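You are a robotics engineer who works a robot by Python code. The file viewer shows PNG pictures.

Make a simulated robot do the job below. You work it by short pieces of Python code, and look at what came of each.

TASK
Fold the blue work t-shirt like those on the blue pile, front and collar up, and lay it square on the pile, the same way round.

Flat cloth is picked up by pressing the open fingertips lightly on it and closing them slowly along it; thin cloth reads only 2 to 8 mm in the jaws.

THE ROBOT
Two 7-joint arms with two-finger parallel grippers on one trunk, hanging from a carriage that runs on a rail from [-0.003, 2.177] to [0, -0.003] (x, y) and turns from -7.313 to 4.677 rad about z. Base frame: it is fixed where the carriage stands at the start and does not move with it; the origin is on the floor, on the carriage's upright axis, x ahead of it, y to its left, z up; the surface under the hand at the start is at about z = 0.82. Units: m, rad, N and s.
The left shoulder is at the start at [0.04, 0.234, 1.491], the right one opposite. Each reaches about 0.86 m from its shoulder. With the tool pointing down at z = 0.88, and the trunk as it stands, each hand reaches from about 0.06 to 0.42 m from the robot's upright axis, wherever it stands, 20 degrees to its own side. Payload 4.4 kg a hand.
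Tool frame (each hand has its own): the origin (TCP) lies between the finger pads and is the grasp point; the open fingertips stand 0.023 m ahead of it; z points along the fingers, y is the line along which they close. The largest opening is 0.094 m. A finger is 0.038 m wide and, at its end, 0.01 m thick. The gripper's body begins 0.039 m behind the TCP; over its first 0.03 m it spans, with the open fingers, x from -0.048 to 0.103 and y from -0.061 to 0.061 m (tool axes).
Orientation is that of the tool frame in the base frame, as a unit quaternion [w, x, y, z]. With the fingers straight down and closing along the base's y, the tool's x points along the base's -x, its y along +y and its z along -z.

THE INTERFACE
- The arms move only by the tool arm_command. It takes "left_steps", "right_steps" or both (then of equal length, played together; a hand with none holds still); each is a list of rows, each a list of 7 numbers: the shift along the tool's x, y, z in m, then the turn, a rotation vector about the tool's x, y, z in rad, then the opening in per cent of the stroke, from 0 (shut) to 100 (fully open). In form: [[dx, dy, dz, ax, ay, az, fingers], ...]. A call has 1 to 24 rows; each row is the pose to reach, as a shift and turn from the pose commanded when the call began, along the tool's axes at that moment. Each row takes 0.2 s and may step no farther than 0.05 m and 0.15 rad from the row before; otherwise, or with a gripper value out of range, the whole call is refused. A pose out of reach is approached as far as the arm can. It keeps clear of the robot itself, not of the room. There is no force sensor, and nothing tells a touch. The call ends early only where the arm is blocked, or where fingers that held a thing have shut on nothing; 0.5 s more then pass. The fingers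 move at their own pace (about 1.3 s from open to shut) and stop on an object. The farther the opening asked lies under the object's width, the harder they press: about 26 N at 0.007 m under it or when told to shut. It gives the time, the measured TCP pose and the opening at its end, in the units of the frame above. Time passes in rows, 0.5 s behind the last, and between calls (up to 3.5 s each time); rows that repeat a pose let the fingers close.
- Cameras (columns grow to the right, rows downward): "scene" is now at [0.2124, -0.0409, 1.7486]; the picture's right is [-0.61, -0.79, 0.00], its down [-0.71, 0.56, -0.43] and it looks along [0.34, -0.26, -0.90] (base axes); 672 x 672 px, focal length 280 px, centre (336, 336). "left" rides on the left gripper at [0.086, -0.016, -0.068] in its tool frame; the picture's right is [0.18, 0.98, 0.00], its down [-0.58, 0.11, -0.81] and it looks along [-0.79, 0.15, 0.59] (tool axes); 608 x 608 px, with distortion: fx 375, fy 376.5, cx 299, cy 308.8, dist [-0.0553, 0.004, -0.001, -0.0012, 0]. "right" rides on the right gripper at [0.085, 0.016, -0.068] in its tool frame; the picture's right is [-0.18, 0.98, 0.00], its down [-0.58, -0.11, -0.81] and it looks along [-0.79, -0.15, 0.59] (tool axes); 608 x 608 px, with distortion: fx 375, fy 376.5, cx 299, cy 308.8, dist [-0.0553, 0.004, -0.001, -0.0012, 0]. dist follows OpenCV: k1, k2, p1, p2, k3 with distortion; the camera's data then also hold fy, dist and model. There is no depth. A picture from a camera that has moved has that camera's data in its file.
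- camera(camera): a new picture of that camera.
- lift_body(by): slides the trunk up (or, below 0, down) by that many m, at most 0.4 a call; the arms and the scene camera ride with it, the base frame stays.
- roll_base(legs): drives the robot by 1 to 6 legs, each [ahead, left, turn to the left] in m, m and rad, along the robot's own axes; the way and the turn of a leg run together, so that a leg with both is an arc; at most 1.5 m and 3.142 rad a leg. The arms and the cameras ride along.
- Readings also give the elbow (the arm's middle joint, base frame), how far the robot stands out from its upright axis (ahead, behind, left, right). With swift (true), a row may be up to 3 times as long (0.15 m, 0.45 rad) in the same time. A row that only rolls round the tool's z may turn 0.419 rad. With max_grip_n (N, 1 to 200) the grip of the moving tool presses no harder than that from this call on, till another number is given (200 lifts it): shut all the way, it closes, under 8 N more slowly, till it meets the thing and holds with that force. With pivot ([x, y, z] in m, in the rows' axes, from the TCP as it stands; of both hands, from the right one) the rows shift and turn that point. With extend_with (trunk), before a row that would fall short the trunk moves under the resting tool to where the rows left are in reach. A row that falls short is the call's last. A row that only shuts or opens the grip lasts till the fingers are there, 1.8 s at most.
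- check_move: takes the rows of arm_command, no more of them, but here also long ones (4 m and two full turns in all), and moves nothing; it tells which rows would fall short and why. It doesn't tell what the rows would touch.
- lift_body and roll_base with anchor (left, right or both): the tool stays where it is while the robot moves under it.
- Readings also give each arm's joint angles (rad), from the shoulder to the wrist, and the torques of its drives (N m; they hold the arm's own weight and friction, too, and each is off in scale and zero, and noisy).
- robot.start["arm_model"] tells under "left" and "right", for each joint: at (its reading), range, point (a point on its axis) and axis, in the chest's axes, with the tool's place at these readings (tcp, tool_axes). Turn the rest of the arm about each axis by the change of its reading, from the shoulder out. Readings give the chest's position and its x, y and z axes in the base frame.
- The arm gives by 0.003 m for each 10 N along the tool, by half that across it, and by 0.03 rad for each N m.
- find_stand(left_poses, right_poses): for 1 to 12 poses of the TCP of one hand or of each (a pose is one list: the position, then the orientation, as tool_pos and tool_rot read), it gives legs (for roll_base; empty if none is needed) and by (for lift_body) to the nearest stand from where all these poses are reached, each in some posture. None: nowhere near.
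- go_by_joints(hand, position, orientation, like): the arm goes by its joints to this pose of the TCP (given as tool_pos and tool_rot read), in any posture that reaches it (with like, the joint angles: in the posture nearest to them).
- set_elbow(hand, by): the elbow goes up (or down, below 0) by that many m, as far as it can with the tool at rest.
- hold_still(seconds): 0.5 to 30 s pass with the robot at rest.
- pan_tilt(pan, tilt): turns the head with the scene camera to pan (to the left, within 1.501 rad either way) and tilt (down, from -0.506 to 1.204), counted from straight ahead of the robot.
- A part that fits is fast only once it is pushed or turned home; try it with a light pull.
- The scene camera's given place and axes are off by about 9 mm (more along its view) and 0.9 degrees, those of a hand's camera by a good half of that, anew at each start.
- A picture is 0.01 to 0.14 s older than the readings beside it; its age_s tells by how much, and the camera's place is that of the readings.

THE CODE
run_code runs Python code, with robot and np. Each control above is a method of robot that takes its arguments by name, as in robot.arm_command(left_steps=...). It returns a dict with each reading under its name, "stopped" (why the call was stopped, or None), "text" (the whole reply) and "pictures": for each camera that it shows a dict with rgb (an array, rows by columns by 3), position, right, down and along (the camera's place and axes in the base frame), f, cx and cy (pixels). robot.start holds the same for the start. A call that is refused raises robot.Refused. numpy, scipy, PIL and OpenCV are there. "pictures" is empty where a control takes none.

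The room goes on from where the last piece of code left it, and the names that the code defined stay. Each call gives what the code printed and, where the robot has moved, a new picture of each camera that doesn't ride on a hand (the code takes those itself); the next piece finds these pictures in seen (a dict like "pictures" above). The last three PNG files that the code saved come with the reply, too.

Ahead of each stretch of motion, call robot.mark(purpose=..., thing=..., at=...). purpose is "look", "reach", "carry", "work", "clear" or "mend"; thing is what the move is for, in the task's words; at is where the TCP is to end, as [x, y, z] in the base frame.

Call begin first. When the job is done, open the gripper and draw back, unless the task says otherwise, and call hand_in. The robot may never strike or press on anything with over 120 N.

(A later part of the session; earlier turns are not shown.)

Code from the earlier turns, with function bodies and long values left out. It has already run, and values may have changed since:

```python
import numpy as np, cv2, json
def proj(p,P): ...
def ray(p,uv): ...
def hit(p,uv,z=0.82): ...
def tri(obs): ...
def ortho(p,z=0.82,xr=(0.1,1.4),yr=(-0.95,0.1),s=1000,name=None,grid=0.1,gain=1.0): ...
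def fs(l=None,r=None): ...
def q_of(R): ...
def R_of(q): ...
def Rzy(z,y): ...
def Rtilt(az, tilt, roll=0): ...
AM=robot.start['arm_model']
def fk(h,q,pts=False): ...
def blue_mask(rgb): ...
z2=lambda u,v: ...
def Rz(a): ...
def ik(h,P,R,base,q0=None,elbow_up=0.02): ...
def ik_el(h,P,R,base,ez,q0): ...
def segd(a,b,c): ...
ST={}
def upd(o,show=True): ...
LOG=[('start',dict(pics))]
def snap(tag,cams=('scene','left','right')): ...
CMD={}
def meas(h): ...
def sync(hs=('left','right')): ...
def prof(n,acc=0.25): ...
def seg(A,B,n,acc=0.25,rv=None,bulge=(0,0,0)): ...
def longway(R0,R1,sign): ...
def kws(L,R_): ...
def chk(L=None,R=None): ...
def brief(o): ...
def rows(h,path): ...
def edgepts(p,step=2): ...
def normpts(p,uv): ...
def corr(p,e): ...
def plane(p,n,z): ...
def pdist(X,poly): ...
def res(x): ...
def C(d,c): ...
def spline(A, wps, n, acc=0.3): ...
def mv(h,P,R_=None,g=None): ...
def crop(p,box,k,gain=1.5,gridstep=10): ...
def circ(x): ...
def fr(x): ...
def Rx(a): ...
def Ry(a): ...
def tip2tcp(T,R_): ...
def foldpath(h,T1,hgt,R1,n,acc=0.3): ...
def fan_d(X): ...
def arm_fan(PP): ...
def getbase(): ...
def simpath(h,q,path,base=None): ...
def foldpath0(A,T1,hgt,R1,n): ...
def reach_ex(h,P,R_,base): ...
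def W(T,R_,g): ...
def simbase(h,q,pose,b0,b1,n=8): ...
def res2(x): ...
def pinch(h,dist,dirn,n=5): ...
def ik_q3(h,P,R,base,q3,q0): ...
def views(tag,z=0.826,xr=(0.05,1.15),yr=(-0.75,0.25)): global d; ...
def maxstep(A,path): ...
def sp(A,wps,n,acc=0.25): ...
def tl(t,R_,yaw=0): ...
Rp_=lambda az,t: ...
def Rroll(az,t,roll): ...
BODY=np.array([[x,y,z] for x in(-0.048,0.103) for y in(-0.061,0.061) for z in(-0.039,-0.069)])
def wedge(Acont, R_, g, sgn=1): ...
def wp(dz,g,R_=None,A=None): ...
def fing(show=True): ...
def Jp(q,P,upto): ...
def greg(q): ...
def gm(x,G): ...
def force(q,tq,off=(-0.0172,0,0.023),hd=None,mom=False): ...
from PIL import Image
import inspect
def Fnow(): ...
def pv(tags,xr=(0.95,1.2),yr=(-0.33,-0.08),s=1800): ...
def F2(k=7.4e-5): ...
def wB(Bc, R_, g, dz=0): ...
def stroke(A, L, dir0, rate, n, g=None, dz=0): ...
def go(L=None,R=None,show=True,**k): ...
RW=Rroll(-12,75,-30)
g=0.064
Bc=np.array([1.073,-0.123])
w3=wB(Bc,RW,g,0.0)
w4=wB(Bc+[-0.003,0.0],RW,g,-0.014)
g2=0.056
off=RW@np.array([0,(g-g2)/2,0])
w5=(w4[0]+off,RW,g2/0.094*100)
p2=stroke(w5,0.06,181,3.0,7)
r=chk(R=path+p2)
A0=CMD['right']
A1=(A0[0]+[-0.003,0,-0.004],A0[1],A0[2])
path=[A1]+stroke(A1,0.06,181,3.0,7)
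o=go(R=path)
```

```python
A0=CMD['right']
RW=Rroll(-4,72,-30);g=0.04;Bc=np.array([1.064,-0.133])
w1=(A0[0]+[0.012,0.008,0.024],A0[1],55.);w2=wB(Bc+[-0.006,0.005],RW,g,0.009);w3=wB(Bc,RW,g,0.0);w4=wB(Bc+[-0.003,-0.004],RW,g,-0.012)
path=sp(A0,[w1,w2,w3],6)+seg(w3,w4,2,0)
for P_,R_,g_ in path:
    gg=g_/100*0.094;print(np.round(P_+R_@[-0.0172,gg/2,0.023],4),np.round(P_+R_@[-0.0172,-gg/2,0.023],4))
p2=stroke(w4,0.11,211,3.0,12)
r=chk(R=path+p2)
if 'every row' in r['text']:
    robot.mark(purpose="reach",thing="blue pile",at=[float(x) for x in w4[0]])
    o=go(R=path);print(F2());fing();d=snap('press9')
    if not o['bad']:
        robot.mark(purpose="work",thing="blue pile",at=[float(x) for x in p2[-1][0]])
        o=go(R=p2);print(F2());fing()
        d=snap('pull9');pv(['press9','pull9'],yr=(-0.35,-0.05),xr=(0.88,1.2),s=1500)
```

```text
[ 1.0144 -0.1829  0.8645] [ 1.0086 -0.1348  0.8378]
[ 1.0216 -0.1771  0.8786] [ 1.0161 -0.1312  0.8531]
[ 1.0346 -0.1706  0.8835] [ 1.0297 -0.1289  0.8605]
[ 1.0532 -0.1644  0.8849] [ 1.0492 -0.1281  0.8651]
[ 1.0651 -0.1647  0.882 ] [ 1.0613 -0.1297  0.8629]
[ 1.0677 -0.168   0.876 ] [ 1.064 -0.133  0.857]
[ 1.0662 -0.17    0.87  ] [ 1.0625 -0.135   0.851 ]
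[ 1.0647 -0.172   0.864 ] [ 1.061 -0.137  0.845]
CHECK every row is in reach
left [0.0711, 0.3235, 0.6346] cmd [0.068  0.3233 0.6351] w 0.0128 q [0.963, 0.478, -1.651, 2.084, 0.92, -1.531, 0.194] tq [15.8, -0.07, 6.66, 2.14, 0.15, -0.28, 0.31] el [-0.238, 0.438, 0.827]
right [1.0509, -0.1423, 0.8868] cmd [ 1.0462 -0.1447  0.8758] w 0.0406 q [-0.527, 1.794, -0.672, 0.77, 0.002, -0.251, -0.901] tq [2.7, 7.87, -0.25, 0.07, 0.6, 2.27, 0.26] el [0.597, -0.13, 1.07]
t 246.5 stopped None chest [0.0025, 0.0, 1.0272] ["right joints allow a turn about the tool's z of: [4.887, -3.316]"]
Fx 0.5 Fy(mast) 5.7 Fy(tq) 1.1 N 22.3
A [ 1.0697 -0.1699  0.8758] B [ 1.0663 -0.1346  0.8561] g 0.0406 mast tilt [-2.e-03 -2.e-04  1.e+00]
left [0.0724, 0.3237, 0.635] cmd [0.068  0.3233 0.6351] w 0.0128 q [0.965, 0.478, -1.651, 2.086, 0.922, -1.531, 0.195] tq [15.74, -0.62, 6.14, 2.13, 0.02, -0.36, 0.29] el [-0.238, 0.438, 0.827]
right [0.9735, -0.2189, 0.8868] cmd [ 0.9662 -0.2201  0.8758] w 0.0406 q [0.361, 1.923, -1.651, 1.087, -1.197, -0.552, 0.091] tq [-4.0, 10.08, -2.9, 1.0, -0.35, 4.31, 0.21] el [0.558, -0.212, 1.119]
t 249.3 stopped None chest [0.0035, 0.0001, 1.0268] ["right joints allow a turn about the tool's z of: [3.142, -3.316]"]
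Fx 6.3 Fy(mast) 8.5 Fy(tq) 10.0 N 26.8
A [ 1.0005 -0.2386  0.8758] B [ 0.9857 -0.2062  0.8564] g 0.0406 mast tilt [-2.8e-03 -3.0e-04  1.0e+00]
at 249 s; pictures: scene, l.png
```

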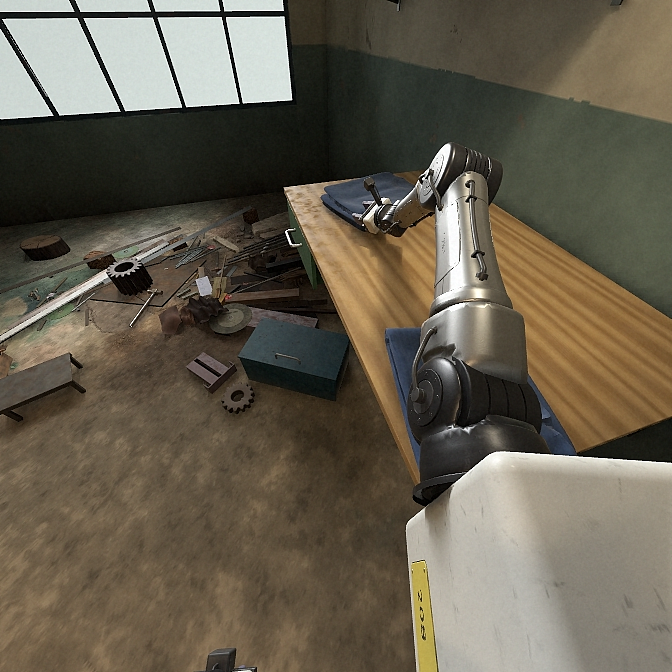

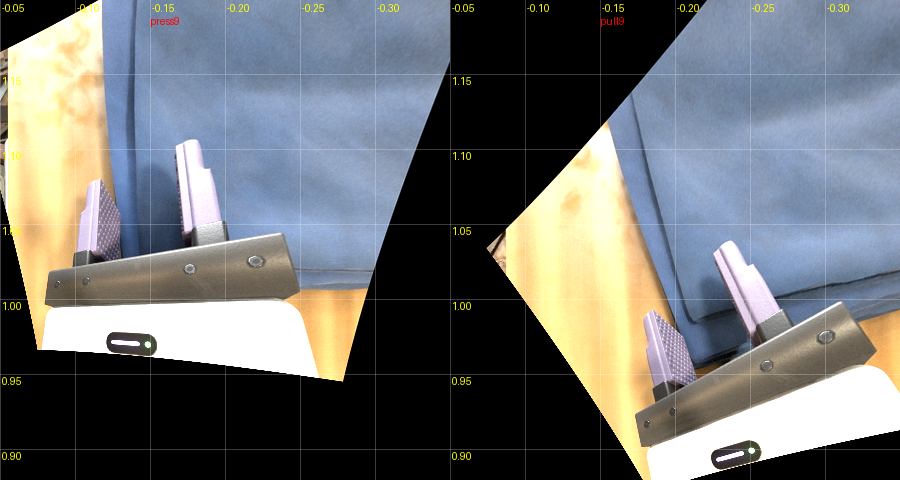

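```python
P0,R0,g0=CMD['right']
P1=P0+[0.003,0.008,-0.005];u=np.array([np.cos(np.radians(99)),np.sin(np.radians(99)),0]);P2=P1+0.055*u
path=[(P1,R0,g0)]+seg((P1,R0,g0),(P2,R0,g0),9,0)
robot.mark(purpose="work",thing="blue pile",at=[float(x) for x in P2])
o=go(R=path);print(F2());fing()
d=snap('lat6');pv(['pull9','lat6'],yr=(-0.35,-0.05),xr=(0.88,1.2),s=1500)
```

```text
left [0.0678, 0.3233, 0.6351] cmd [0.068  0.3233 0.6351] w 0.0128 q [0.965, 0.478, -1.651, 2.086, 0.922, -1.532, 0.195] tq [14.97, -0.43, 6.21, 2.47, 0.16, -0.27, 0.25] el [-0.237, 0.438, 0.827]
right [0.9604, -0.1581, 0.8699] cmd [ 0.9606 -0.1578  0.8708] w 0.0394 q [0.316, 1.937, -1.48, 1.237, -0.927, -0.478, -0.257] tq [1.41, 19.59, 4.09, -8.52, -0.05, -1.44, 0.02] el [0.559, -0.204, 1.128]
t 251.7 stopped None chest [-0.0, -0.0002, 1.0267] ["right joints allow a turn about the tool's z of: [6.283, -3.491]"]
Fx -3.7 Fy(mast) 2.1 Fy(tq) -0.2 N 1.5
A [ 0.9866 -0.1777  0.8579] B [ 0.972  -0.1462  0.8393] g 0.0394 mast tilt [ 1.e-04 -1.e-04  1.e+00]
at 252 s; pictures: scene, l.png
```

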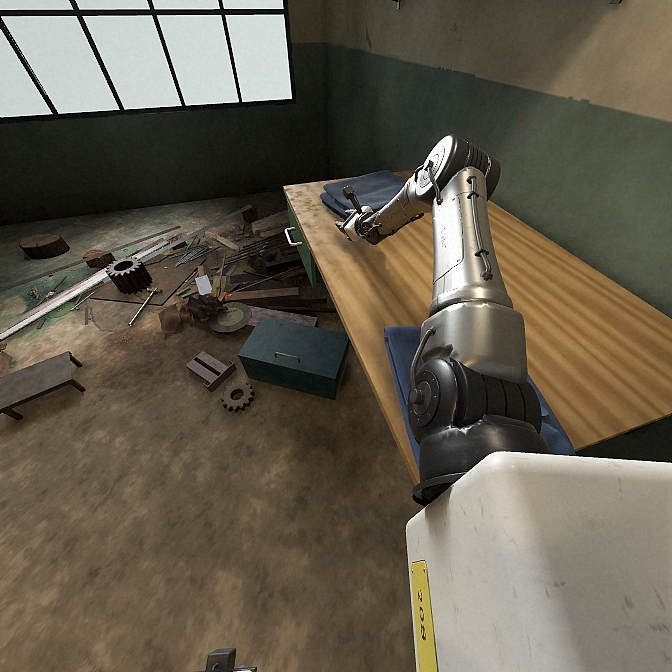

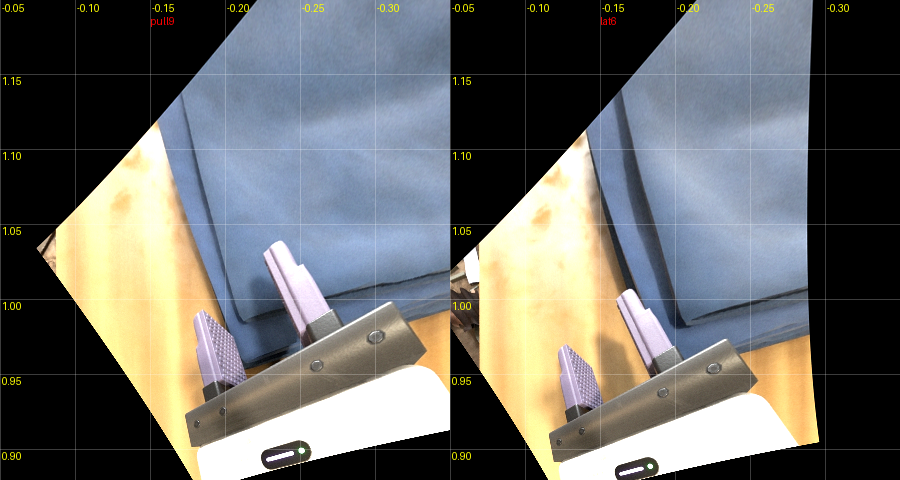

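```python
def G(tag): return [l[1] for l in LOG if l[0]==tag][-1]
tags=['pinch4','lift4','out4','fold4','rel4','smooth4']
Image.fromarray(np.vstack([np.hstack([G(t)['scene']['rgb'] for t in tags[:3]]),np.hstack([G(t)['scene']['rgb'] for t in tags[3:]])])).save('s.png')
Image.fromarray(np.vstack([np.hstack([G(t)['left']['rgb'] for t in ('lift4','fold4','smooth4')]),np.hstack([G(t)['right']['rgb'] for t in ('lift4','fold4','smooth4')])])).save('l.png')
for t in tags: print(t,np.round(G(t)['left']['position'],3),np.round(G(t)['right']['position'],3))
```

```text
pinch4 [ 0.624 -0.018  0.916] [ 0.624 -0.38   0.916]
lift4 [ 0.622 -0.017  1.132] [ 0.622 -0.38   1.132]
out4 [ 0.696 -0.015  1.136] [ 0.696 -0.382  1.136]
fold4 [0.293 0.004 0.923] [ 0.279 -0.359  0.925]
rel4 [ 0.402 -0.022  0.986] [ 0.392 -0.346  0.988]
smooth4 [0.237 0.002 0.991] [ 0.226 -0.359  0.994]
at 252 s; pictures: l.png
```

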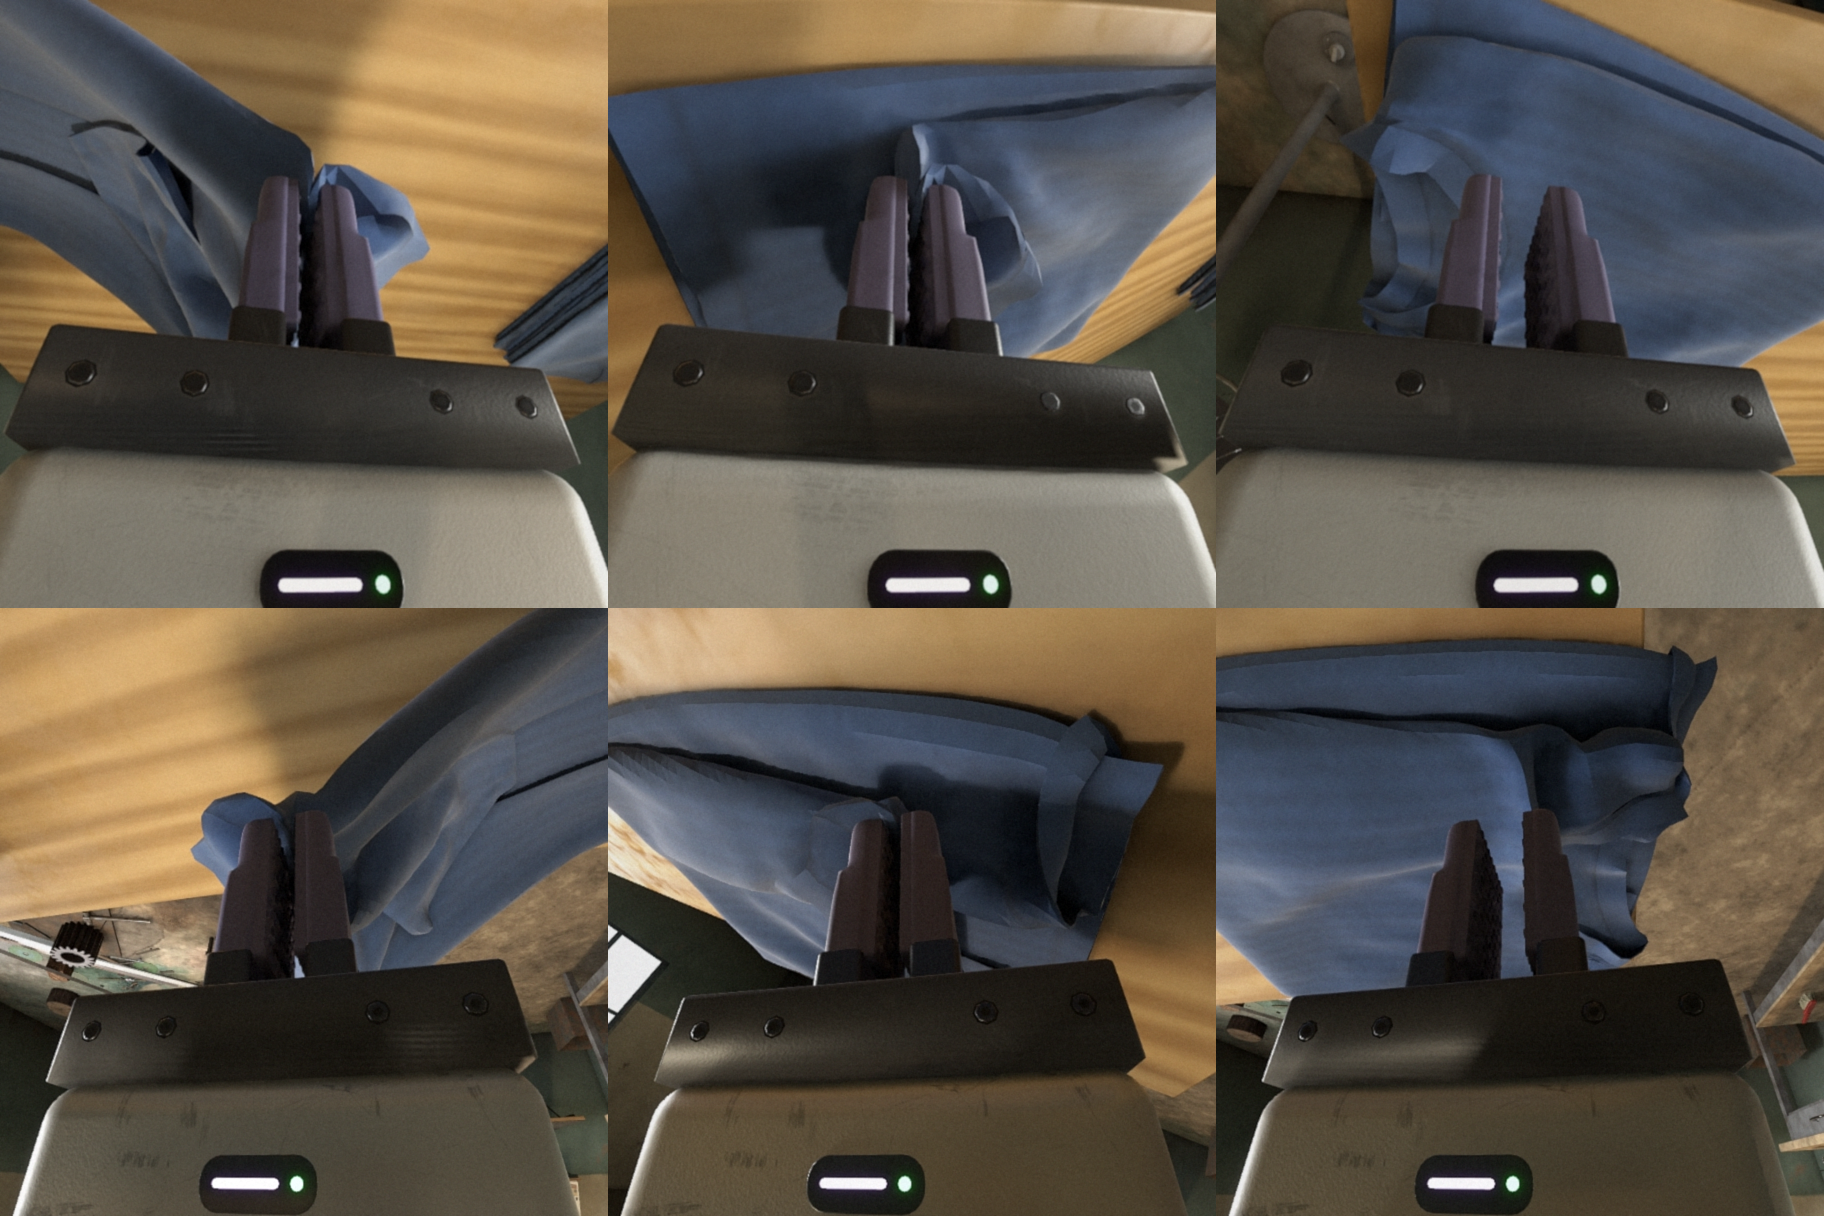

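View /workdir/runs/start0/s.png

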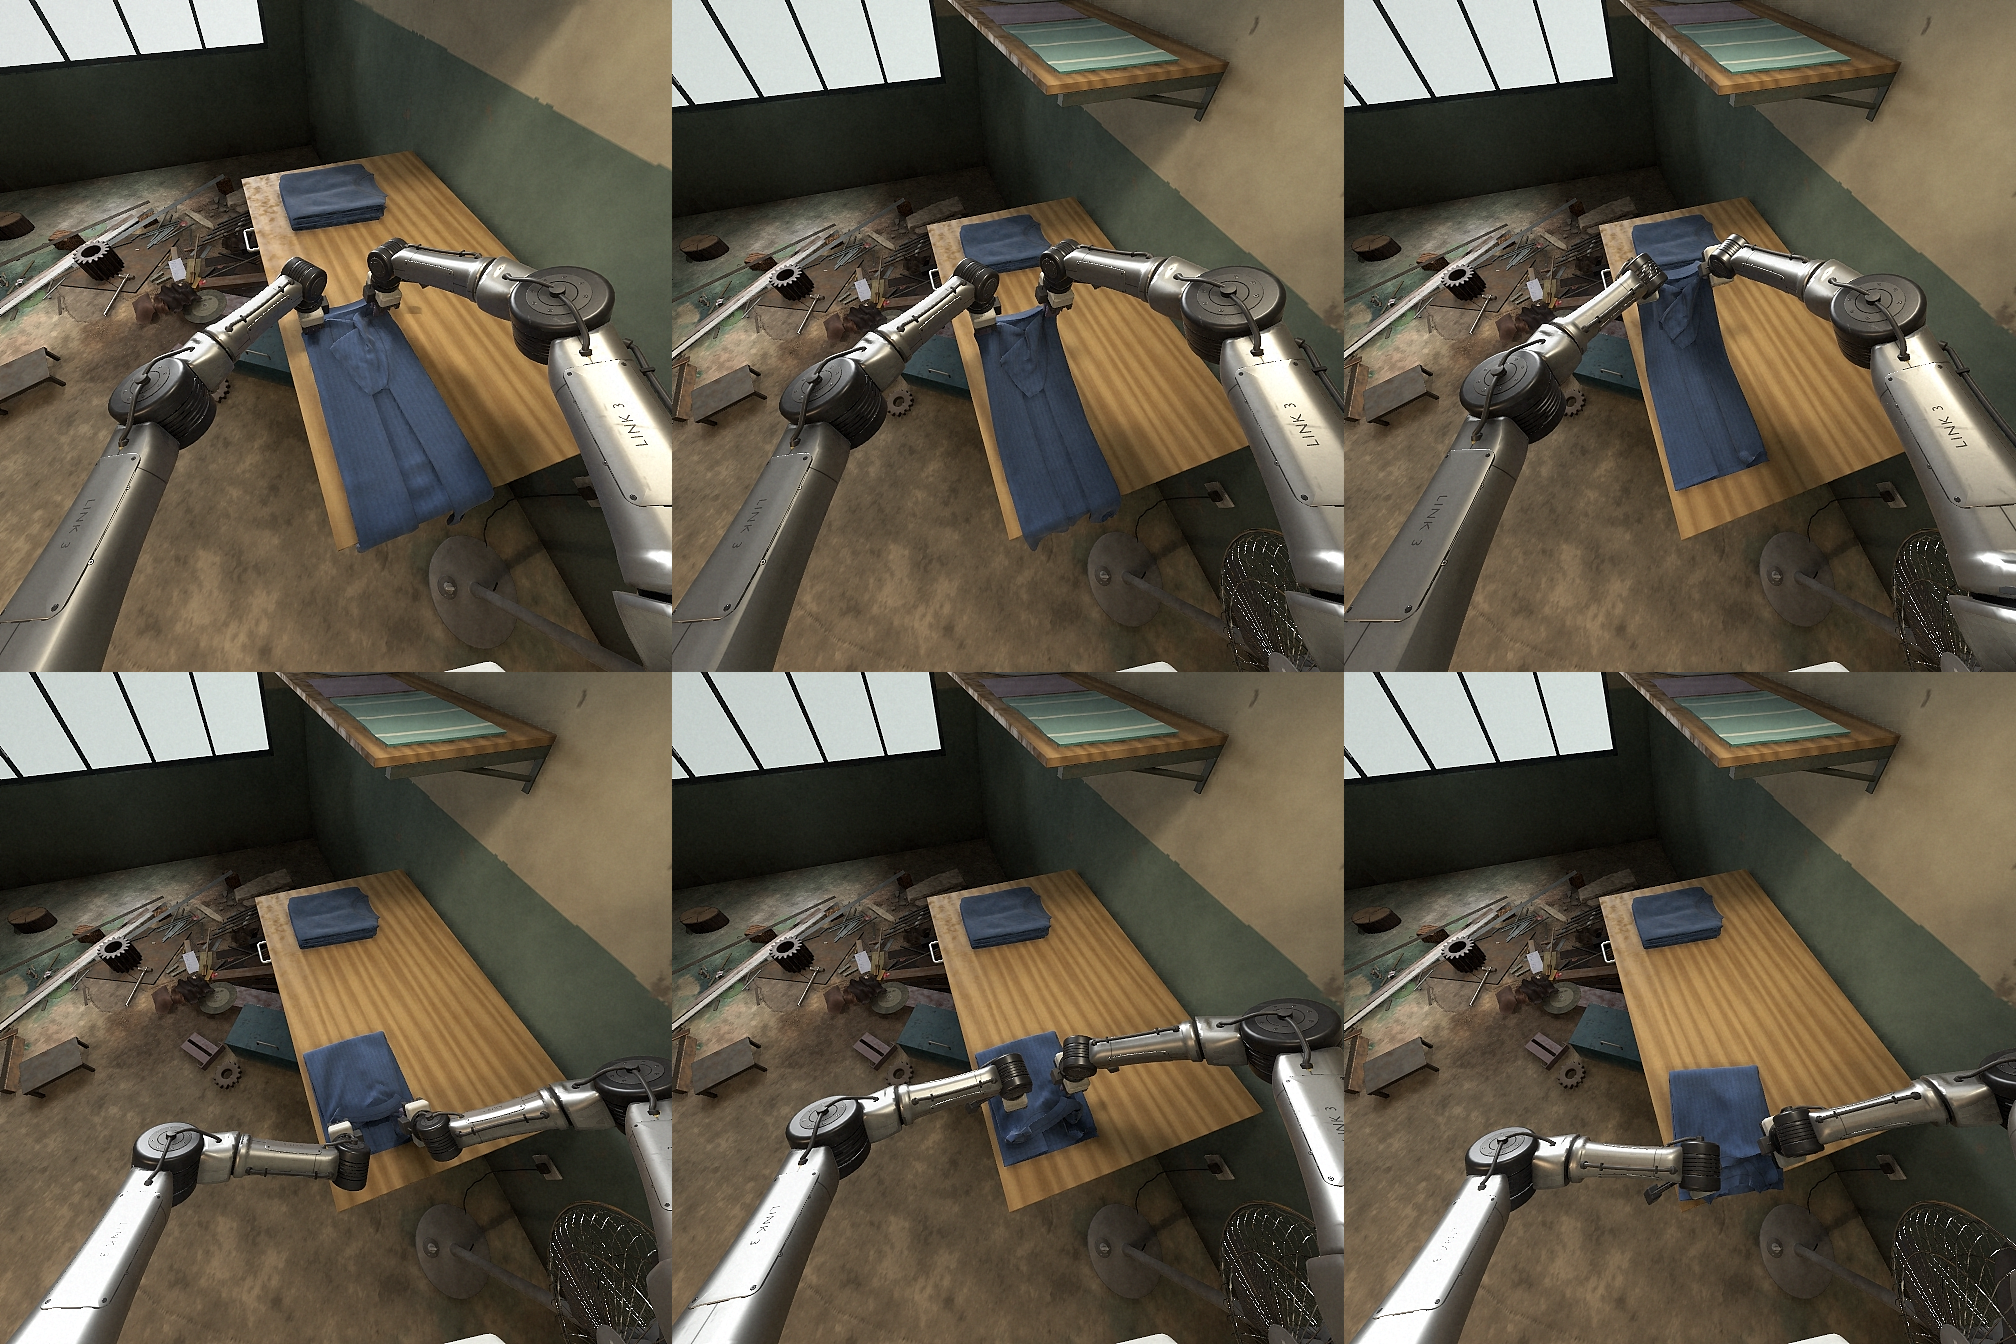

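```python
yaw=15.0;n_=np.array([np.cos(np.radians(yaw)),np.sin(np.radians(yaw)),0]);e_=np.array([-n_[1],n_[0],0])
NL=np.array([0.986,-0.209,0.876])
def wN(Aedge,R_,g): return (np.array(Aedge)-R_@np.array([0,g/2,0.023]),R_,g/0.094*100)
for t_,tilt in((0.06,55),(0.06,52),(0.07,55),(0.05,50)):
    RN=Rroll(yaw,tilt,-90);g=0.045
    Bp=NL-t_*e_-0.008*n_;Ap=Bp+RN@[0,g,0];Ap[2]=0.876
    w=wN(Ap,RN,g);print(t_,tilt,np.round(Ap,4),np.round(w[0],4),round(reach_ex('right',w[0],RN,getbase()),3))
RN=Rroll(yaw,55,-90);g=0.045;Bp=NL-0.06*e_-0.008*n_;Ap=Bp+RN@[0,g,0];Ap[2]=0.876
A0=CMD['right']
w1=(A0[0]+[-0.035,-0.01,0.035],Rroll(15,68,-45),45.);w2=wN(Ap-0.025*n_+[0,0,0.02],RN,g);w3=wN(Ap+[0,0,0.006],RN,g)
path=sp(A0,[w1,w2,w3],10)
for P_,R_,g_ in path:
    gg=g_/100*0.094;cs=np.array([P_+R_@[sx*0.019,sy,0.023] for sx in(-1,1) for sy in(gg/2,gg/2+0.01,-gg/2,-gg/2-0.01)])
    loc=np.c_[(cs-NL)@n_,(cs-NL)@e_,cs[:,2]]
    print(np.round(P_,3),'pen',np.round(np.max(np.min(np.c_[loc[:,0]+0.003,0.006-loc[:,1],0.876-loc[:,2]],1)),4),round(reach_ex('right',P_,R_,getbase()),3))
r=chk(R=path+[wN(Ap+[0,0,-0.017],RN,g)])
```

```text
0.06 55 [ 1.0187 -0.2623  0.876 ] [ 0.9881 -0.2706  0.8708] 0.681
0.06 52 [ 1.0206 -0.2619  0.876 ] [ 0.9897 -0.2701  0.8724] 0.686
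0.07 55 [ 1.0213 -0.272   0.876 ] [ 0.9907 -0.2802  0.8708] 0.687
0.05 50 [ 1.0192 -0.2519  0.876 ] [ 0.9882 -0.2602  0.8735] 0.683
[ 0.958 -0.158  0.873] pen -0.0149 0.605
[ 0.951 -0.159  0.88 ] pen -0.0158 0.597
[ 0.939 -0.161  0.892] pen -0.0166 0.585
[ 0.927 -0.165  0.904] pen -0.0231 0.575
[ 0.926 -0.172  0.906] pen -0.0237 0.576
[ 0.927 -0.184  0.905] pen -0.0258 0.582
[ 0.929 -0.201  0.905] pen -0.0275 0.592
[ 0.933 -0.22   0.903] pen -0.0284 0.604
[ 0.938 -0.24   0.901] pen -0.0283 0.618
[ 0.944 -0.257  0.899] pen -0.0271 0.632
[ 0.952 -0.27   0.896] pen -0.0247 0.645
[ 0.96  -0.276  0.892] pen -0.0216 0.656
[ 0.97  -0.276  0.887] pen -0.0167 0.665
[ 0.984 -0.272  0.879] pen -0.0086 0.677
[ 0.988 -0.271  0.877] pen -0.005 0.681
CHECK every row is in reach
at 252 s; pictures: scene
```

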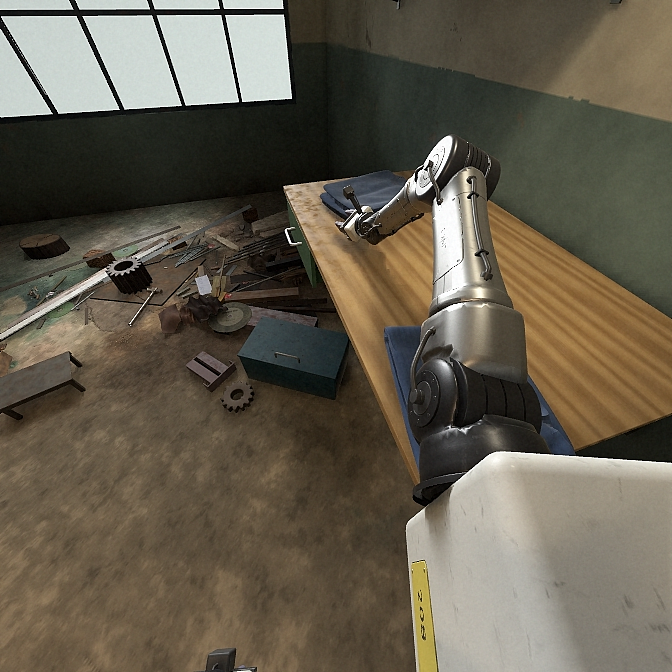

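```python
RN=Rroll(yaw,52,-90);g=0.046;Bp=NL-0.065*e_-0.008*n_;Ap=Bp+RN@[0,g,0];Ap[2]=0.876
w2=wN(Ap-0.025*n_+[0,0,0.02],RN,g);w3=wN(Ap+[0,0,0.005],RN,g);w4=wN(Ap-0.002*n_+[0,0,-0.013],RN,g)
path=sp(A0,[w1,w2,w3],10)+seg(w3,w4,3,0)
r=chk(R=path)
if 'every row' in r['text']:
    robot.mark(purpose="reach",thing="blue pile",at=[float(x) for x in w4[0]])
    o=go(R=path)
def fing2():
    P_,Rw=meas('right');g=ST['right_grip_width']
    print('A',np.round(P_+Rw@[0,g/2,0.023],4),'B',np.round(P_+Rw@[0,-g/2,0.023],4),'g',g,'tool x',np.round(Rw[:,0],3),'z',np.round(Rw[:,2],3))
print(F2());fing2()
d=snap('press10');Image.fromarray(d['right']['rgb']).save('r.png');pv(['lat6','press10'],yr=(-0.4,-0.1),xr=(0.88,1.2),s=1500)
```

```text
CHECK every row is in reach
left [0.069, 0.3228, 0.6345] cmd [0.068  0.3233 0.6351] w 0.0128 q [0.965, 0.478, -1.651, 2.084, 0.92, -1.531, 0.194] tq [15.18, -1.02, 6.0, 1.87, 0.11, -0.2, 0.26] el [-0.238, 0.438, 0.827]
right [0.9924, -0.2765, 0.8687] cmd [ 0.9893 -0.2754  0.859 ] w 0.0477 q [-0.117, 1.752, -1.634, 0.592, -1.904, -0.661, 0.154] tq [-0.88, 10.99, -1.17, -1.56, -1.45, 0.83, 0.01] el [0.583, -0.179, 1.064]
t 255.7 stopped None chest [0.0009, -0.0006, 1.0269] ["right joints allow a turn about the tool's z of: [2.793, -3.316]"]
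Fx -12.8 Fy(mast) 2.9 Fy(tq) 5.6 N 23.7
A [ 1.0239 -0.2679  0.8742] B [ 0.9966 -0.2754  0.8359] g 0.0477 tool x [-0.262  0.965 -0.   ] z [ 0.777  0.211 -0.593]
at 256 s; pictures: scene, r.png, l.png
```

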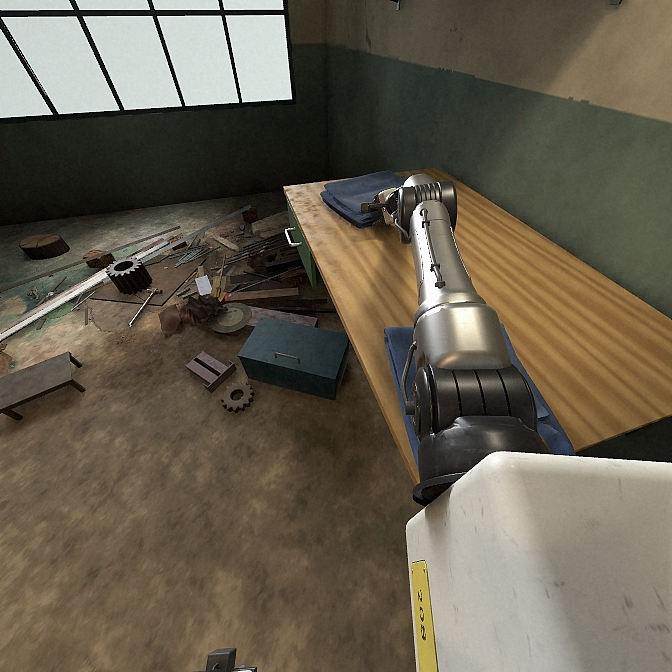

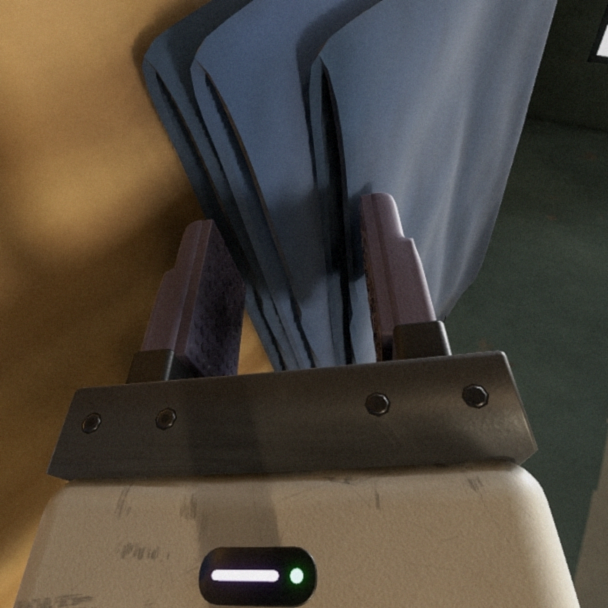

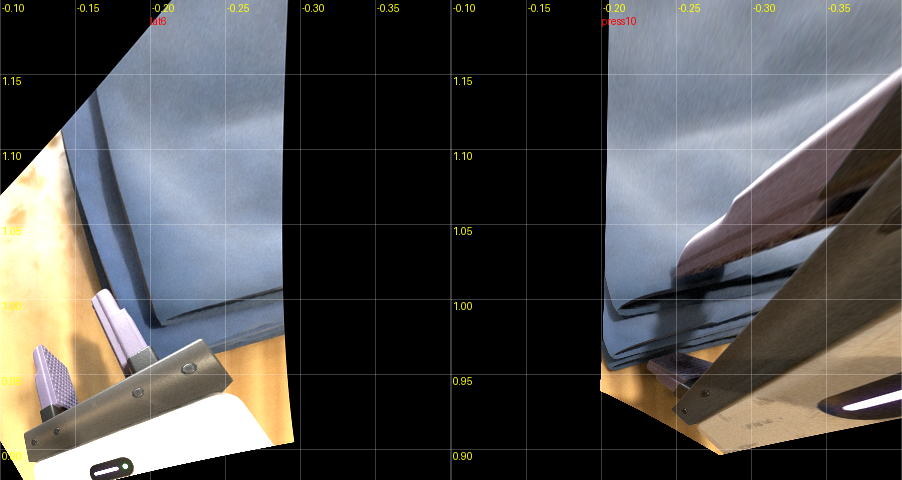

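```python
P0,R0,g0=CMD['right']
P1=P0-0.004*n_+0.003*e_+[0,0,-0.003];P2=P1+0.035*e_
path=[(P1,R0,g0)]+seg((P1,R0,g0),(P2,R0,g0),7,0)
robot.mark(purpose="work",thing="blue pile",at=[float(x) for x in P2])
o=go(R=path);print(F2());fing2()
d=snap('lat10');Image.fromarray(np.hstack([G('press10')['right']['rgb'],d['right']['rgb']])).save('r.png')
```

```text
left [0.0719, 0.3202, 0.6342] cmd [0.068  0.3233 0.6351] w 0.0128 q [0.965, 0.478, -1.651, 2.086, 0.92, -1.531, 0.195] tq [15.11, -0.08, 5.76, 1.93, 0.2, -0.37, 0.23] el [-0.237, 0.438, 0.827]
right [0.9826, -0.2468, 0.868] cmd [ 0.9756 -0.2397  0.856 ] w 0.0483 q [-0.061, 1.869, -1.52, 0.857, -1.864, -0.497, -0.037] tq [0.7, 9.61, 2.25, 3.0, -1.8, -2.46, -0.68] el [0.578, -0.173, 1.107]
t 257.8 stopped None chest [0.003, -0.0025, 1.0267] ["right joints allow a turn about the tool's z of: [2.967, -3.316]"]
Fx 6.3 Fy(mast) -12.7 Fy(tq) -10.6 N 20.9
A [ 1.0145 -0.239   0.874 ] B [ 0.9869 -0.2459  0.8349] g 0.0483 tool x [-0.236  0.972 -0.004] z [ 0.787  0.189 -0.588]
at 258 s; pictures: scene, r.png
```

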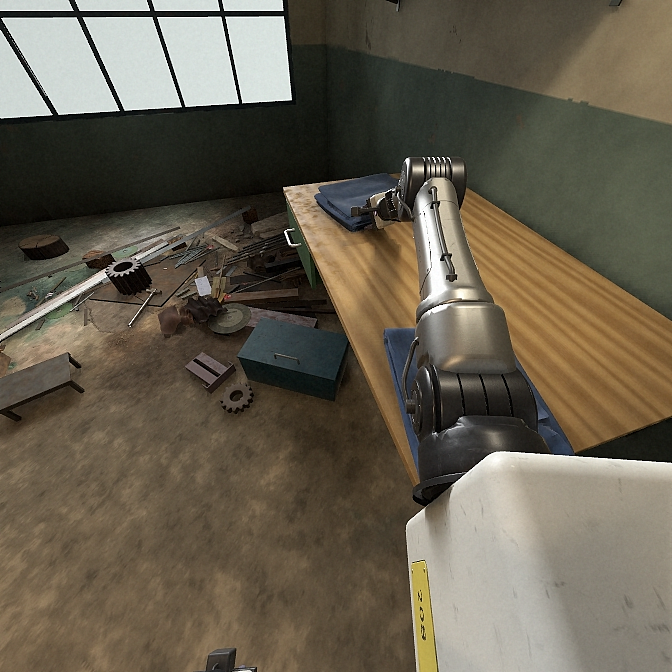

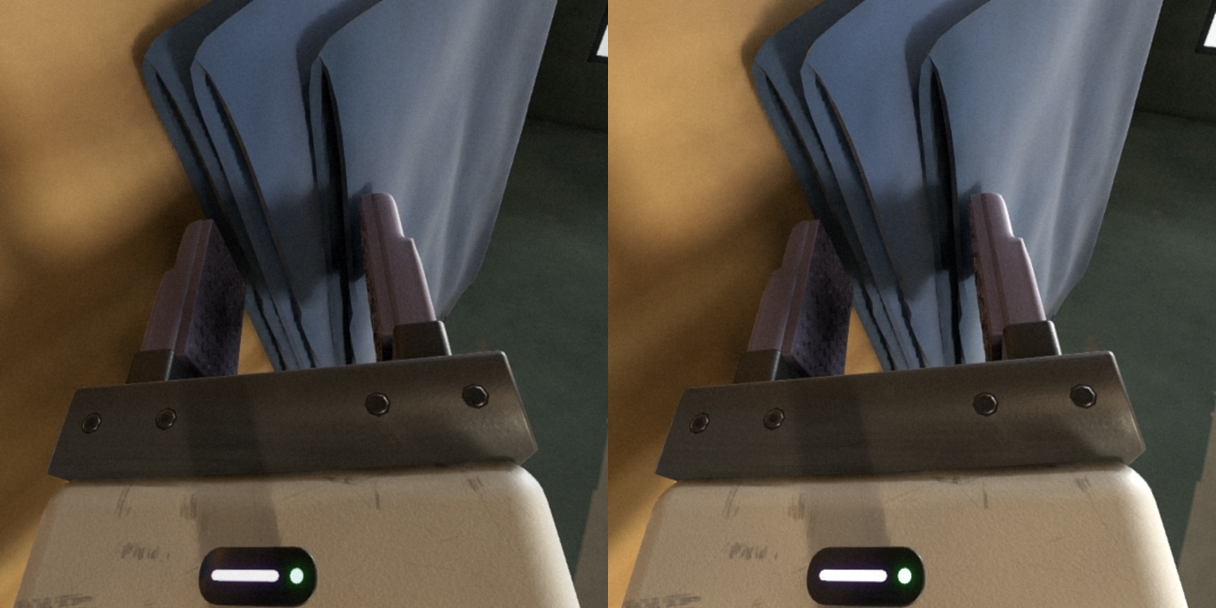

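```python
P0,R0,g0=CMD['right']
u=np.array([np.cos(np.radians(160)),np.sin(np.radians(160)),0])
P1=P0+0.004*u+[0,-0.002,-0.003];P2=P1+0.055*u
path=[(P1,R0,g0)]+seg((P1,R0,g0),(P2,R0,g0),8,0)
robot.mark(purpose="carry",thing="blue pile",at=[float(x) for x in P2])
o=go(R=path);print(F2());fing2()
d=snap('tow1');Image.fromarray(np.hstack([G('lat10')['right']['rgb'],d['right']['rgb']])).save('r.png')
```

```text
left [0.0738, 0.3214, 0.6346] cmd [0.068  0.3233 0.6351] w 0.0128 q [0.965, 0.478, -1.651, 2.084, 0.92, -1.531, 0.194] tq [15.22, -0.84, 6.37, 2.36, 0.16, -0.25, 0.21] el [-0.237, 0.438, 0.827]
right [0.9308, -0.2262, 0.8673] cmd [ 0.9202 -0.2216  0.853 ] w 0.0496 q [0.202, 2.03, -1.593, 1.237, -1.6, -0.374, -0.517] tq [-3.31, 6.7, 0.24, 7.23, -1.82, 1.3, -0.27] el [0.549, -0.199, 1.162]
t 260.3 stopped None chest [0.0045, -0.0016, 1.027] ["right joints allow a turn about the tool's z of: [3.491, -3.316]"]
Fx 16.3 Fy(mast) -5.5 Fy(tq) -2.3 N 24.9
A [ 0.9629 -0.2179  0.874 ] B [ 0.9349 -0.2252  0.8337] g 0.0496 tool x [-0.251  0.968 -0.003] z [ 0.786  0.202 -0.584]
at 260 s; pictures: scene, r.png
```

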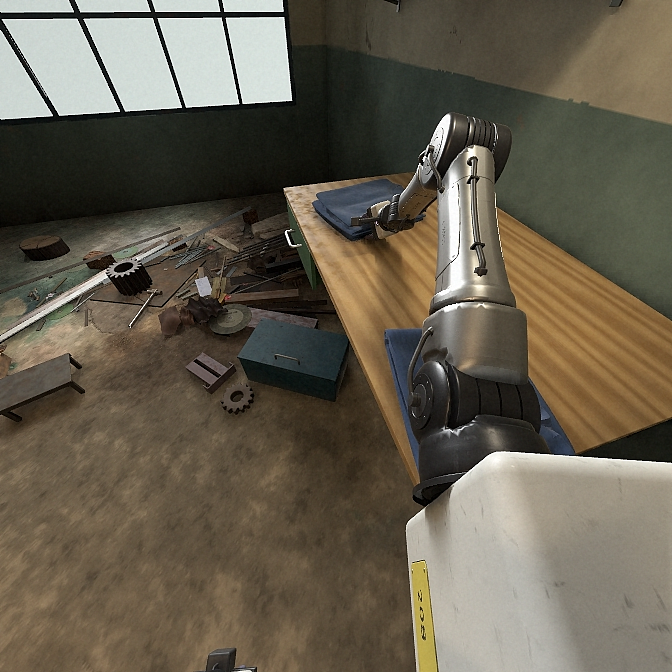

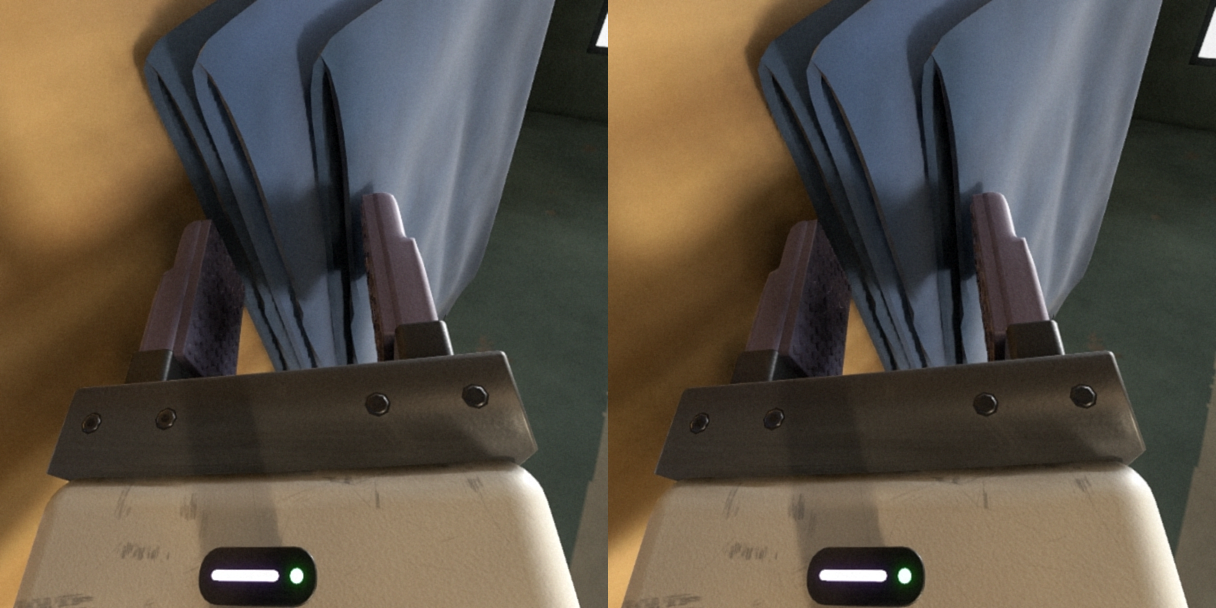

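```python
print(np.round(np.array(AM['right']['range']),2));print(np.round(np.array(AM['left']['range']),2))
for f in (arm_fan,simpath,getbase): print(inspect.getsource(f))
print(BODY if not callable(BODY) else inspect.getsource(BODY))
from scipy.optimize import minimize,minimize_scalar,nnls
COR=np.array([[-.135,.175],[.135,.175],[.135,-.175],[-.135,-.175]])
def loads(H,N,mg=6.):
    c=N*np.array(H)/(N+mg);W_=N+mg;act=np.ones(4,bool)
    for _ in range(3):
        A=np.c_[np.ones(4),COR][act].T;f=np.linalg.pinv(A)@np.r_[W_,W_*c];out=np.zeros(4);out[act]=f
        if out.min()>=-1e-9:break
        act[np.argmin(out)]=False
    return np.maximum(out,0)
def wrench(H,N,ang,om,mut=0.55):
    L=loads(H,N);r=COR-np.array(H);v=np.array([np.cos(ang),np.sin(ang)])+om*np.c_[-r[:,1],r[:,0]]
    f=mut*L[:,None]*v/np.sqrt((v**2).sum(1)+1e-4)[:,None]
    return f.sum(0),(r[:,0]*f[:,1]-r[:,1]*f[:,0]).sum()
def util(H,N,ang,om,edge=(0,1)):
    F,t=wrench(H,N,ang,om);e=np.array(edge,float);n=np.array([e[1],-e[0]])
    a=F@n/2+t/0.038*(-1);b=F@n/2+t/0.038
    g=minimize_scalar(lambda s:max(np.hypot(a,s*(F@e)),np.hypot(b,(1-s)*(F@e))),bounds=(0,1),method='bounded')
    return g.fun/(N/2)
def natural(H,N,ang):
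    oms=np.linspace(-7,7,141);t=np.array([wrench(H,N,ang,o_)[1] for o_ in oms]);return np.interp(0,np.maximum.accumulate(t),oms)
H=(-0.113,0.11)
print('tow1',util(H,25,np.radians(145),0),natural(H,25,np.radians(145)),'lat10',util(H,21,np.radians(90),-0.9),natural(H,21,np.radians(90)))
for H in((-0.113,0.11),(-0.113,0),(-0.113,-0.10),(-0.113,-0.14)):
    print(H,[(a,round(natural(H,25,np.radians(a)),1)) for a in range(60,271,30)])
```

```text
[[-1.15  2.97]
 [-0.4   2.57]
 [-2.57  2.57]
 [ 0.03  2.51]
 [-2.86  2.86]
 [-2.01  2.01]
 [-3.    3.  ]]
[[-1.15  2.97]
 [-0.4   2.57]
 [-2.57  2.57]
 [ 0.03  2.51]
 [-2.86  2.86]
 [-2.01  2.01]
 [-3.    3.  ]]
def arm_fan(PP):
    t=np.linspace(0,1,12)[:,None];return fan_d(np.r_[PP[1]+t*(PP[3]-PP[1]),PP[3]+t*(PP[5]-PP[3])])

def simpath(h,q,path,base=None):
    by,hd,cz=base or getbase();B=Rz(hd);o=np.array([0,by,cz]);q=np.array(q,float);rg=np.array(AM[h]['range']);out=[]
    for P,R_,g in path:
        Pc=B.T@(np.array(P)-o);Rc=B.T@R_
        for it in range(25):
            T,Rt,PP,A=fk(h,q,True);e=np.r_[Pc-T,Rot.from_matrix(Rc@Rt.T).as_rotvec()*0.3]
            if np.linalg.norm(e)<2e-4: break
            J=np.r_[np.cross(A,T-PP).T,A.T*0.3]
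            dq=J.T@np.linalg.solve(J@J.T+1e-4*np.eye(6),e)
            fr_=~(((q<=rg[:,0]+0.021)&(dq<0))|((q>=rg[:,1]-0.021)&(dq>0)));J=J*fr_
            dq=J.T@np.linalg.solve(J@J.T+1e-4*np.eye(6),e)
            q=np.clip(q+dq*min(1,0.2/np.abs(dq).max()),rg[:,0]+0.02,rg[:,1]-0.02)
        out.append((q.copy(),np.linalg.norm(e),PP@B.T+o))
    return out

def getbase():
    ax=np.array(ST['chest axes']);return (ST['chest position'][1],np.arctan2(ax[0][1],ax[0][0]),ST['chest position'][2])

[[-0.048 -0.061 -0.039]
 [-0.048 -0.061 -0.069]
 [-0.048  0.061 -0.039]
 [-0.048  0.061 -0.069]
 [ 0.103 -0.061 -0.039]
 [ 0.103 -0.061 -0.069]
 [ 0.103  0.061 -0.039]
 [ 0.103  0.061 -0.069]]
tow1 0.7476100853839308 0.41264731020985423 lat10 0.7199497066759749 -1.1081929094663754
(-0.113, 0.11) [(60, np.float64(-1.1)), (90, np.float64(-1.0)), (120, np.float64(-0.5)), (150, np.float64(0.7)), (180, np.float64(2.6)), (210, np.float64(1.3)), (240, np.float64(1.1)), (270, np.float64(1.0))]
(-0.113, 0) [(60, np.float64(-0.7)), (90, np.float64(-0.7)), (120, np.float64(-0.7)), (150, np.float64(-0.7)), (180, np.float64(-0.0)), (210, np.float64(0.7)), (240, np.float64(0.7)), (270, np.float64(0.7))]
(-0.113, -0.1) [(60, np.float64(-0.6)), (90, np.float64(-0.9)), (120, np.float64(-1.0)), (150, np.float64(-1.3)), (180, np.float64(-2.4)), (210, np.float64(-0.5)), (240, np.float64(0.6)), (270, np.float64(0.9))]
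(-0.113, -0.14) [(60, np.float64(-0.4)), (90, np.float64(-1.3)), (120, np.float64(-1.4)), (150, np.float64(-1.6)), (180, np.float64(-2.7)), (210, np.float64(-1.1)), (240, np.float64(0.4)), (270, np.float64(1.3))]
at 260 s; pictures: none, as the robot has not moved
```

```python
for a in(150,165,180,195,210,225):
    print(a,[round(util((-0.113,-0.115),25,np.radians(a),om),2) for om in(0,-1,-2,-3,-4)],[round(util((-0.113,0.11),25,np.radians(a),om),2) for om in(1,0,-1)])
P0,R0,g0=CMD['right']
u=np.array([np.cos(np.radians(163)),np.sin(np.radians(163)),0])
P2=P0+0.11*u
path=seg((P0,R0,g0),(P2,R0,g0),10,0.2)
r=chk(R=path)
if 'every row' in r['text']:
    robot.mark(purpose="carry",thing="blue pile",at=[float(x) for x in P2])
    o=go(R=path);print(F2());fing2()
    d=snap('tow2');Image.fromarray(np.hstack([G('tow1')['right']['rgb'],d['right']['rgb']])).save('r.png')
```

```text
150 [np.float64(1.67), np.float64(0.95), np.float64(1.28), np.float64(2.71), np.float64(3.93)] [np.float64(0.73), np.float64(0.86), np.float64(1.28)]
165 [np.float64(1.63), np.float64(1.13), np.float64(0.85), np.float64(2.29), np.float64(4.2)] [np.float64(0.88), np.float64(1.19), np.float64(1.59)]
180 [np.float64(1.48), np.float64(1.14), np.float64(0.86), np.float64(0.94), np.float64(5.09)] [np.float64(1.11), np.float64(1.45), np.float64(1.84)]
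195 [np.float64(1.23), np.float64(0.91), np.float64(0.7), np.float64(1.72), np.float64(4.58)] [np.float64(1.1), np.float64(1.6), np.float64(2.02)]
210 [np.float64(0.89), np.float64(0.71), np.float64(1.33), np.float64(2.63), np.float64(4.05)] [np.float64(0.91), np.float64(1.64), np.float64(2.12)]
225 [np.float64(0.68), np.float64(1.03), np.float64(1.88), np.float64(2.96), np.float64(3.86)] [np.float64(0.72), np.float64(1.58), np.float64(2.15)]
CHECK every row is in reach
left [0.0742, 0.3217, 0.6346] cmd [0.068  0.3233 0.6351] w 0.0128 q [0.965, 0.478, -1.651, 2.084, 0.92, -1.531, 0.194] tq [15.65, 0.38, 6.28, 2.72, 0.19, -0.24, 0.3] el [-0.237, 0.438, 0.827]
right [0.8266, -0.1935, 0.8666] cmd [ 0.815  -0.1894  0.853 ] w 0.0502 q [0.155, 2.231, -1.606, 1.747, -0.97, -0.525, -1.185] tq [-2.75, 3.69, -1.12, 9.54, -1.76, 5.22, -0.2] el [0.516, -0.191, 1.229]
t 262.5 stopped None chest [0.0048, -0.0014, 1.0271] ["right joints allow a turn about the tool's z of: [6.283, -2.443]"]
Fx 15.4 Fy(mast) -3.0 Fy(tq) -0.6 N 32.8
A [ 0.8588 -0.185   0.8738] B [ 0.8308 -0.1925  0.8328] g 0.0502 tool x [-0.257  0.967 -0.002] z [ 0.79   0.209 -0.577]
at 263 s; pictures: scene, r.png
```

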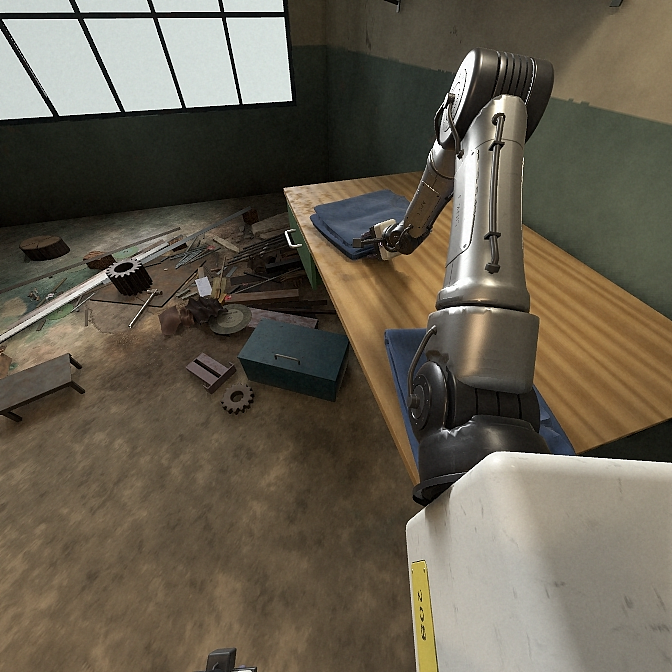

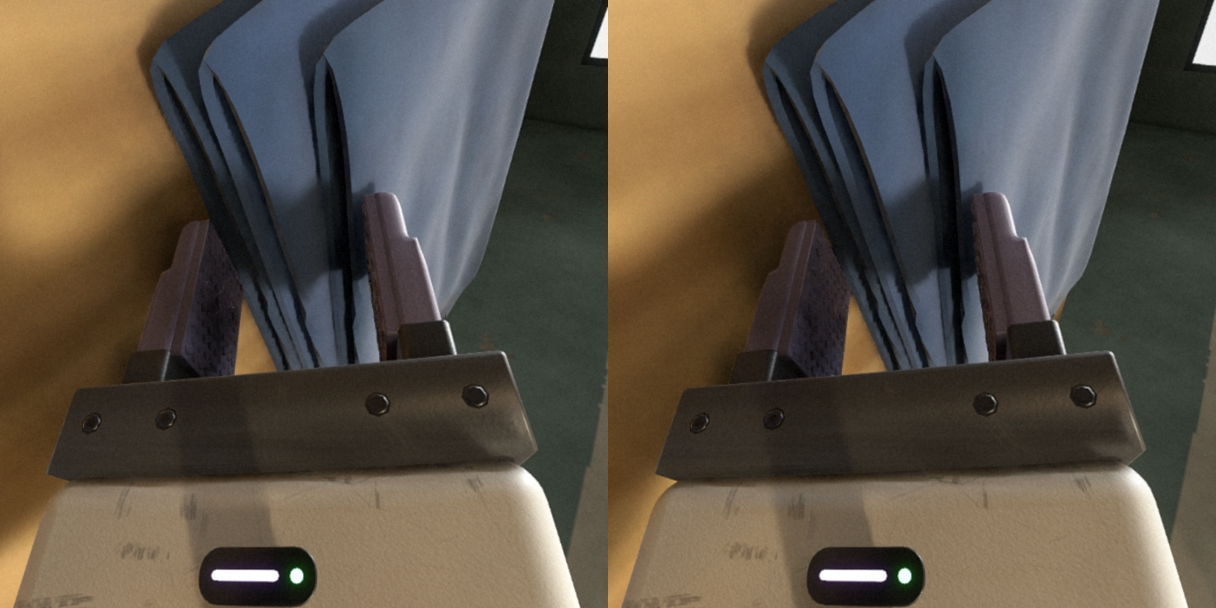

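```python
robot.mark(purpose="reach",thing="blue pile",at=[0.885,-0.41,0.89])
o=robot.lift_body(by=0.07);upd(o,False)
o=robot.roll_base(legs=[[0,0,-0.24]]);upd(o,False);sync();brief(o);print(getbase())
d=snap('h11')
ortho(C(d,'scene'),z=0.872,xr=(0.7,1.3),yr=(-0.6,0.0),s=1200,name='s.png',gain=1.5,grid=0.05)
ortho(C(d,'right'),z=0.872,xr=(0.7,1.3),yr=(-0.6,0.0),s=1200,name='l.png',gain=1.5,grid=0.05)
Image.fromarray(d['right']['rgb']).save('r.png')
```

```text
left [0.1432, 0.2985, 0.7051] cmd [0.1432 0.2985 0.7051] w 0.0128 q [0.965, 0.476, -1.651, 2.084, 0.922, -1.531, 0.194] tq [15.72, -0.15, 6.17, 2.56, 0.07, -0.2, 0.17] el [-0.126, 0.482, 0.898]
right [0.7465, -0.3781, 0.9215] cmd [ 0.7465 -0.3781  0.9215] w 0.0454 q [0.166, 2.22, -1.606, 1.754, -0.981, -0.489, -1.19] tq [-0.95, 16.51, 2.15, -6.71, 0.15, -1.05, -0.04] el [0.456, -0.31, 1.296]
t 265.3 stopped None chest [0.0, 0.0001, 1.0973] []
(0.0001, np.float64(0.9636831759172791), 1.0973)
at 265 s; pictures: scene, s.png, l.png, r.png
```

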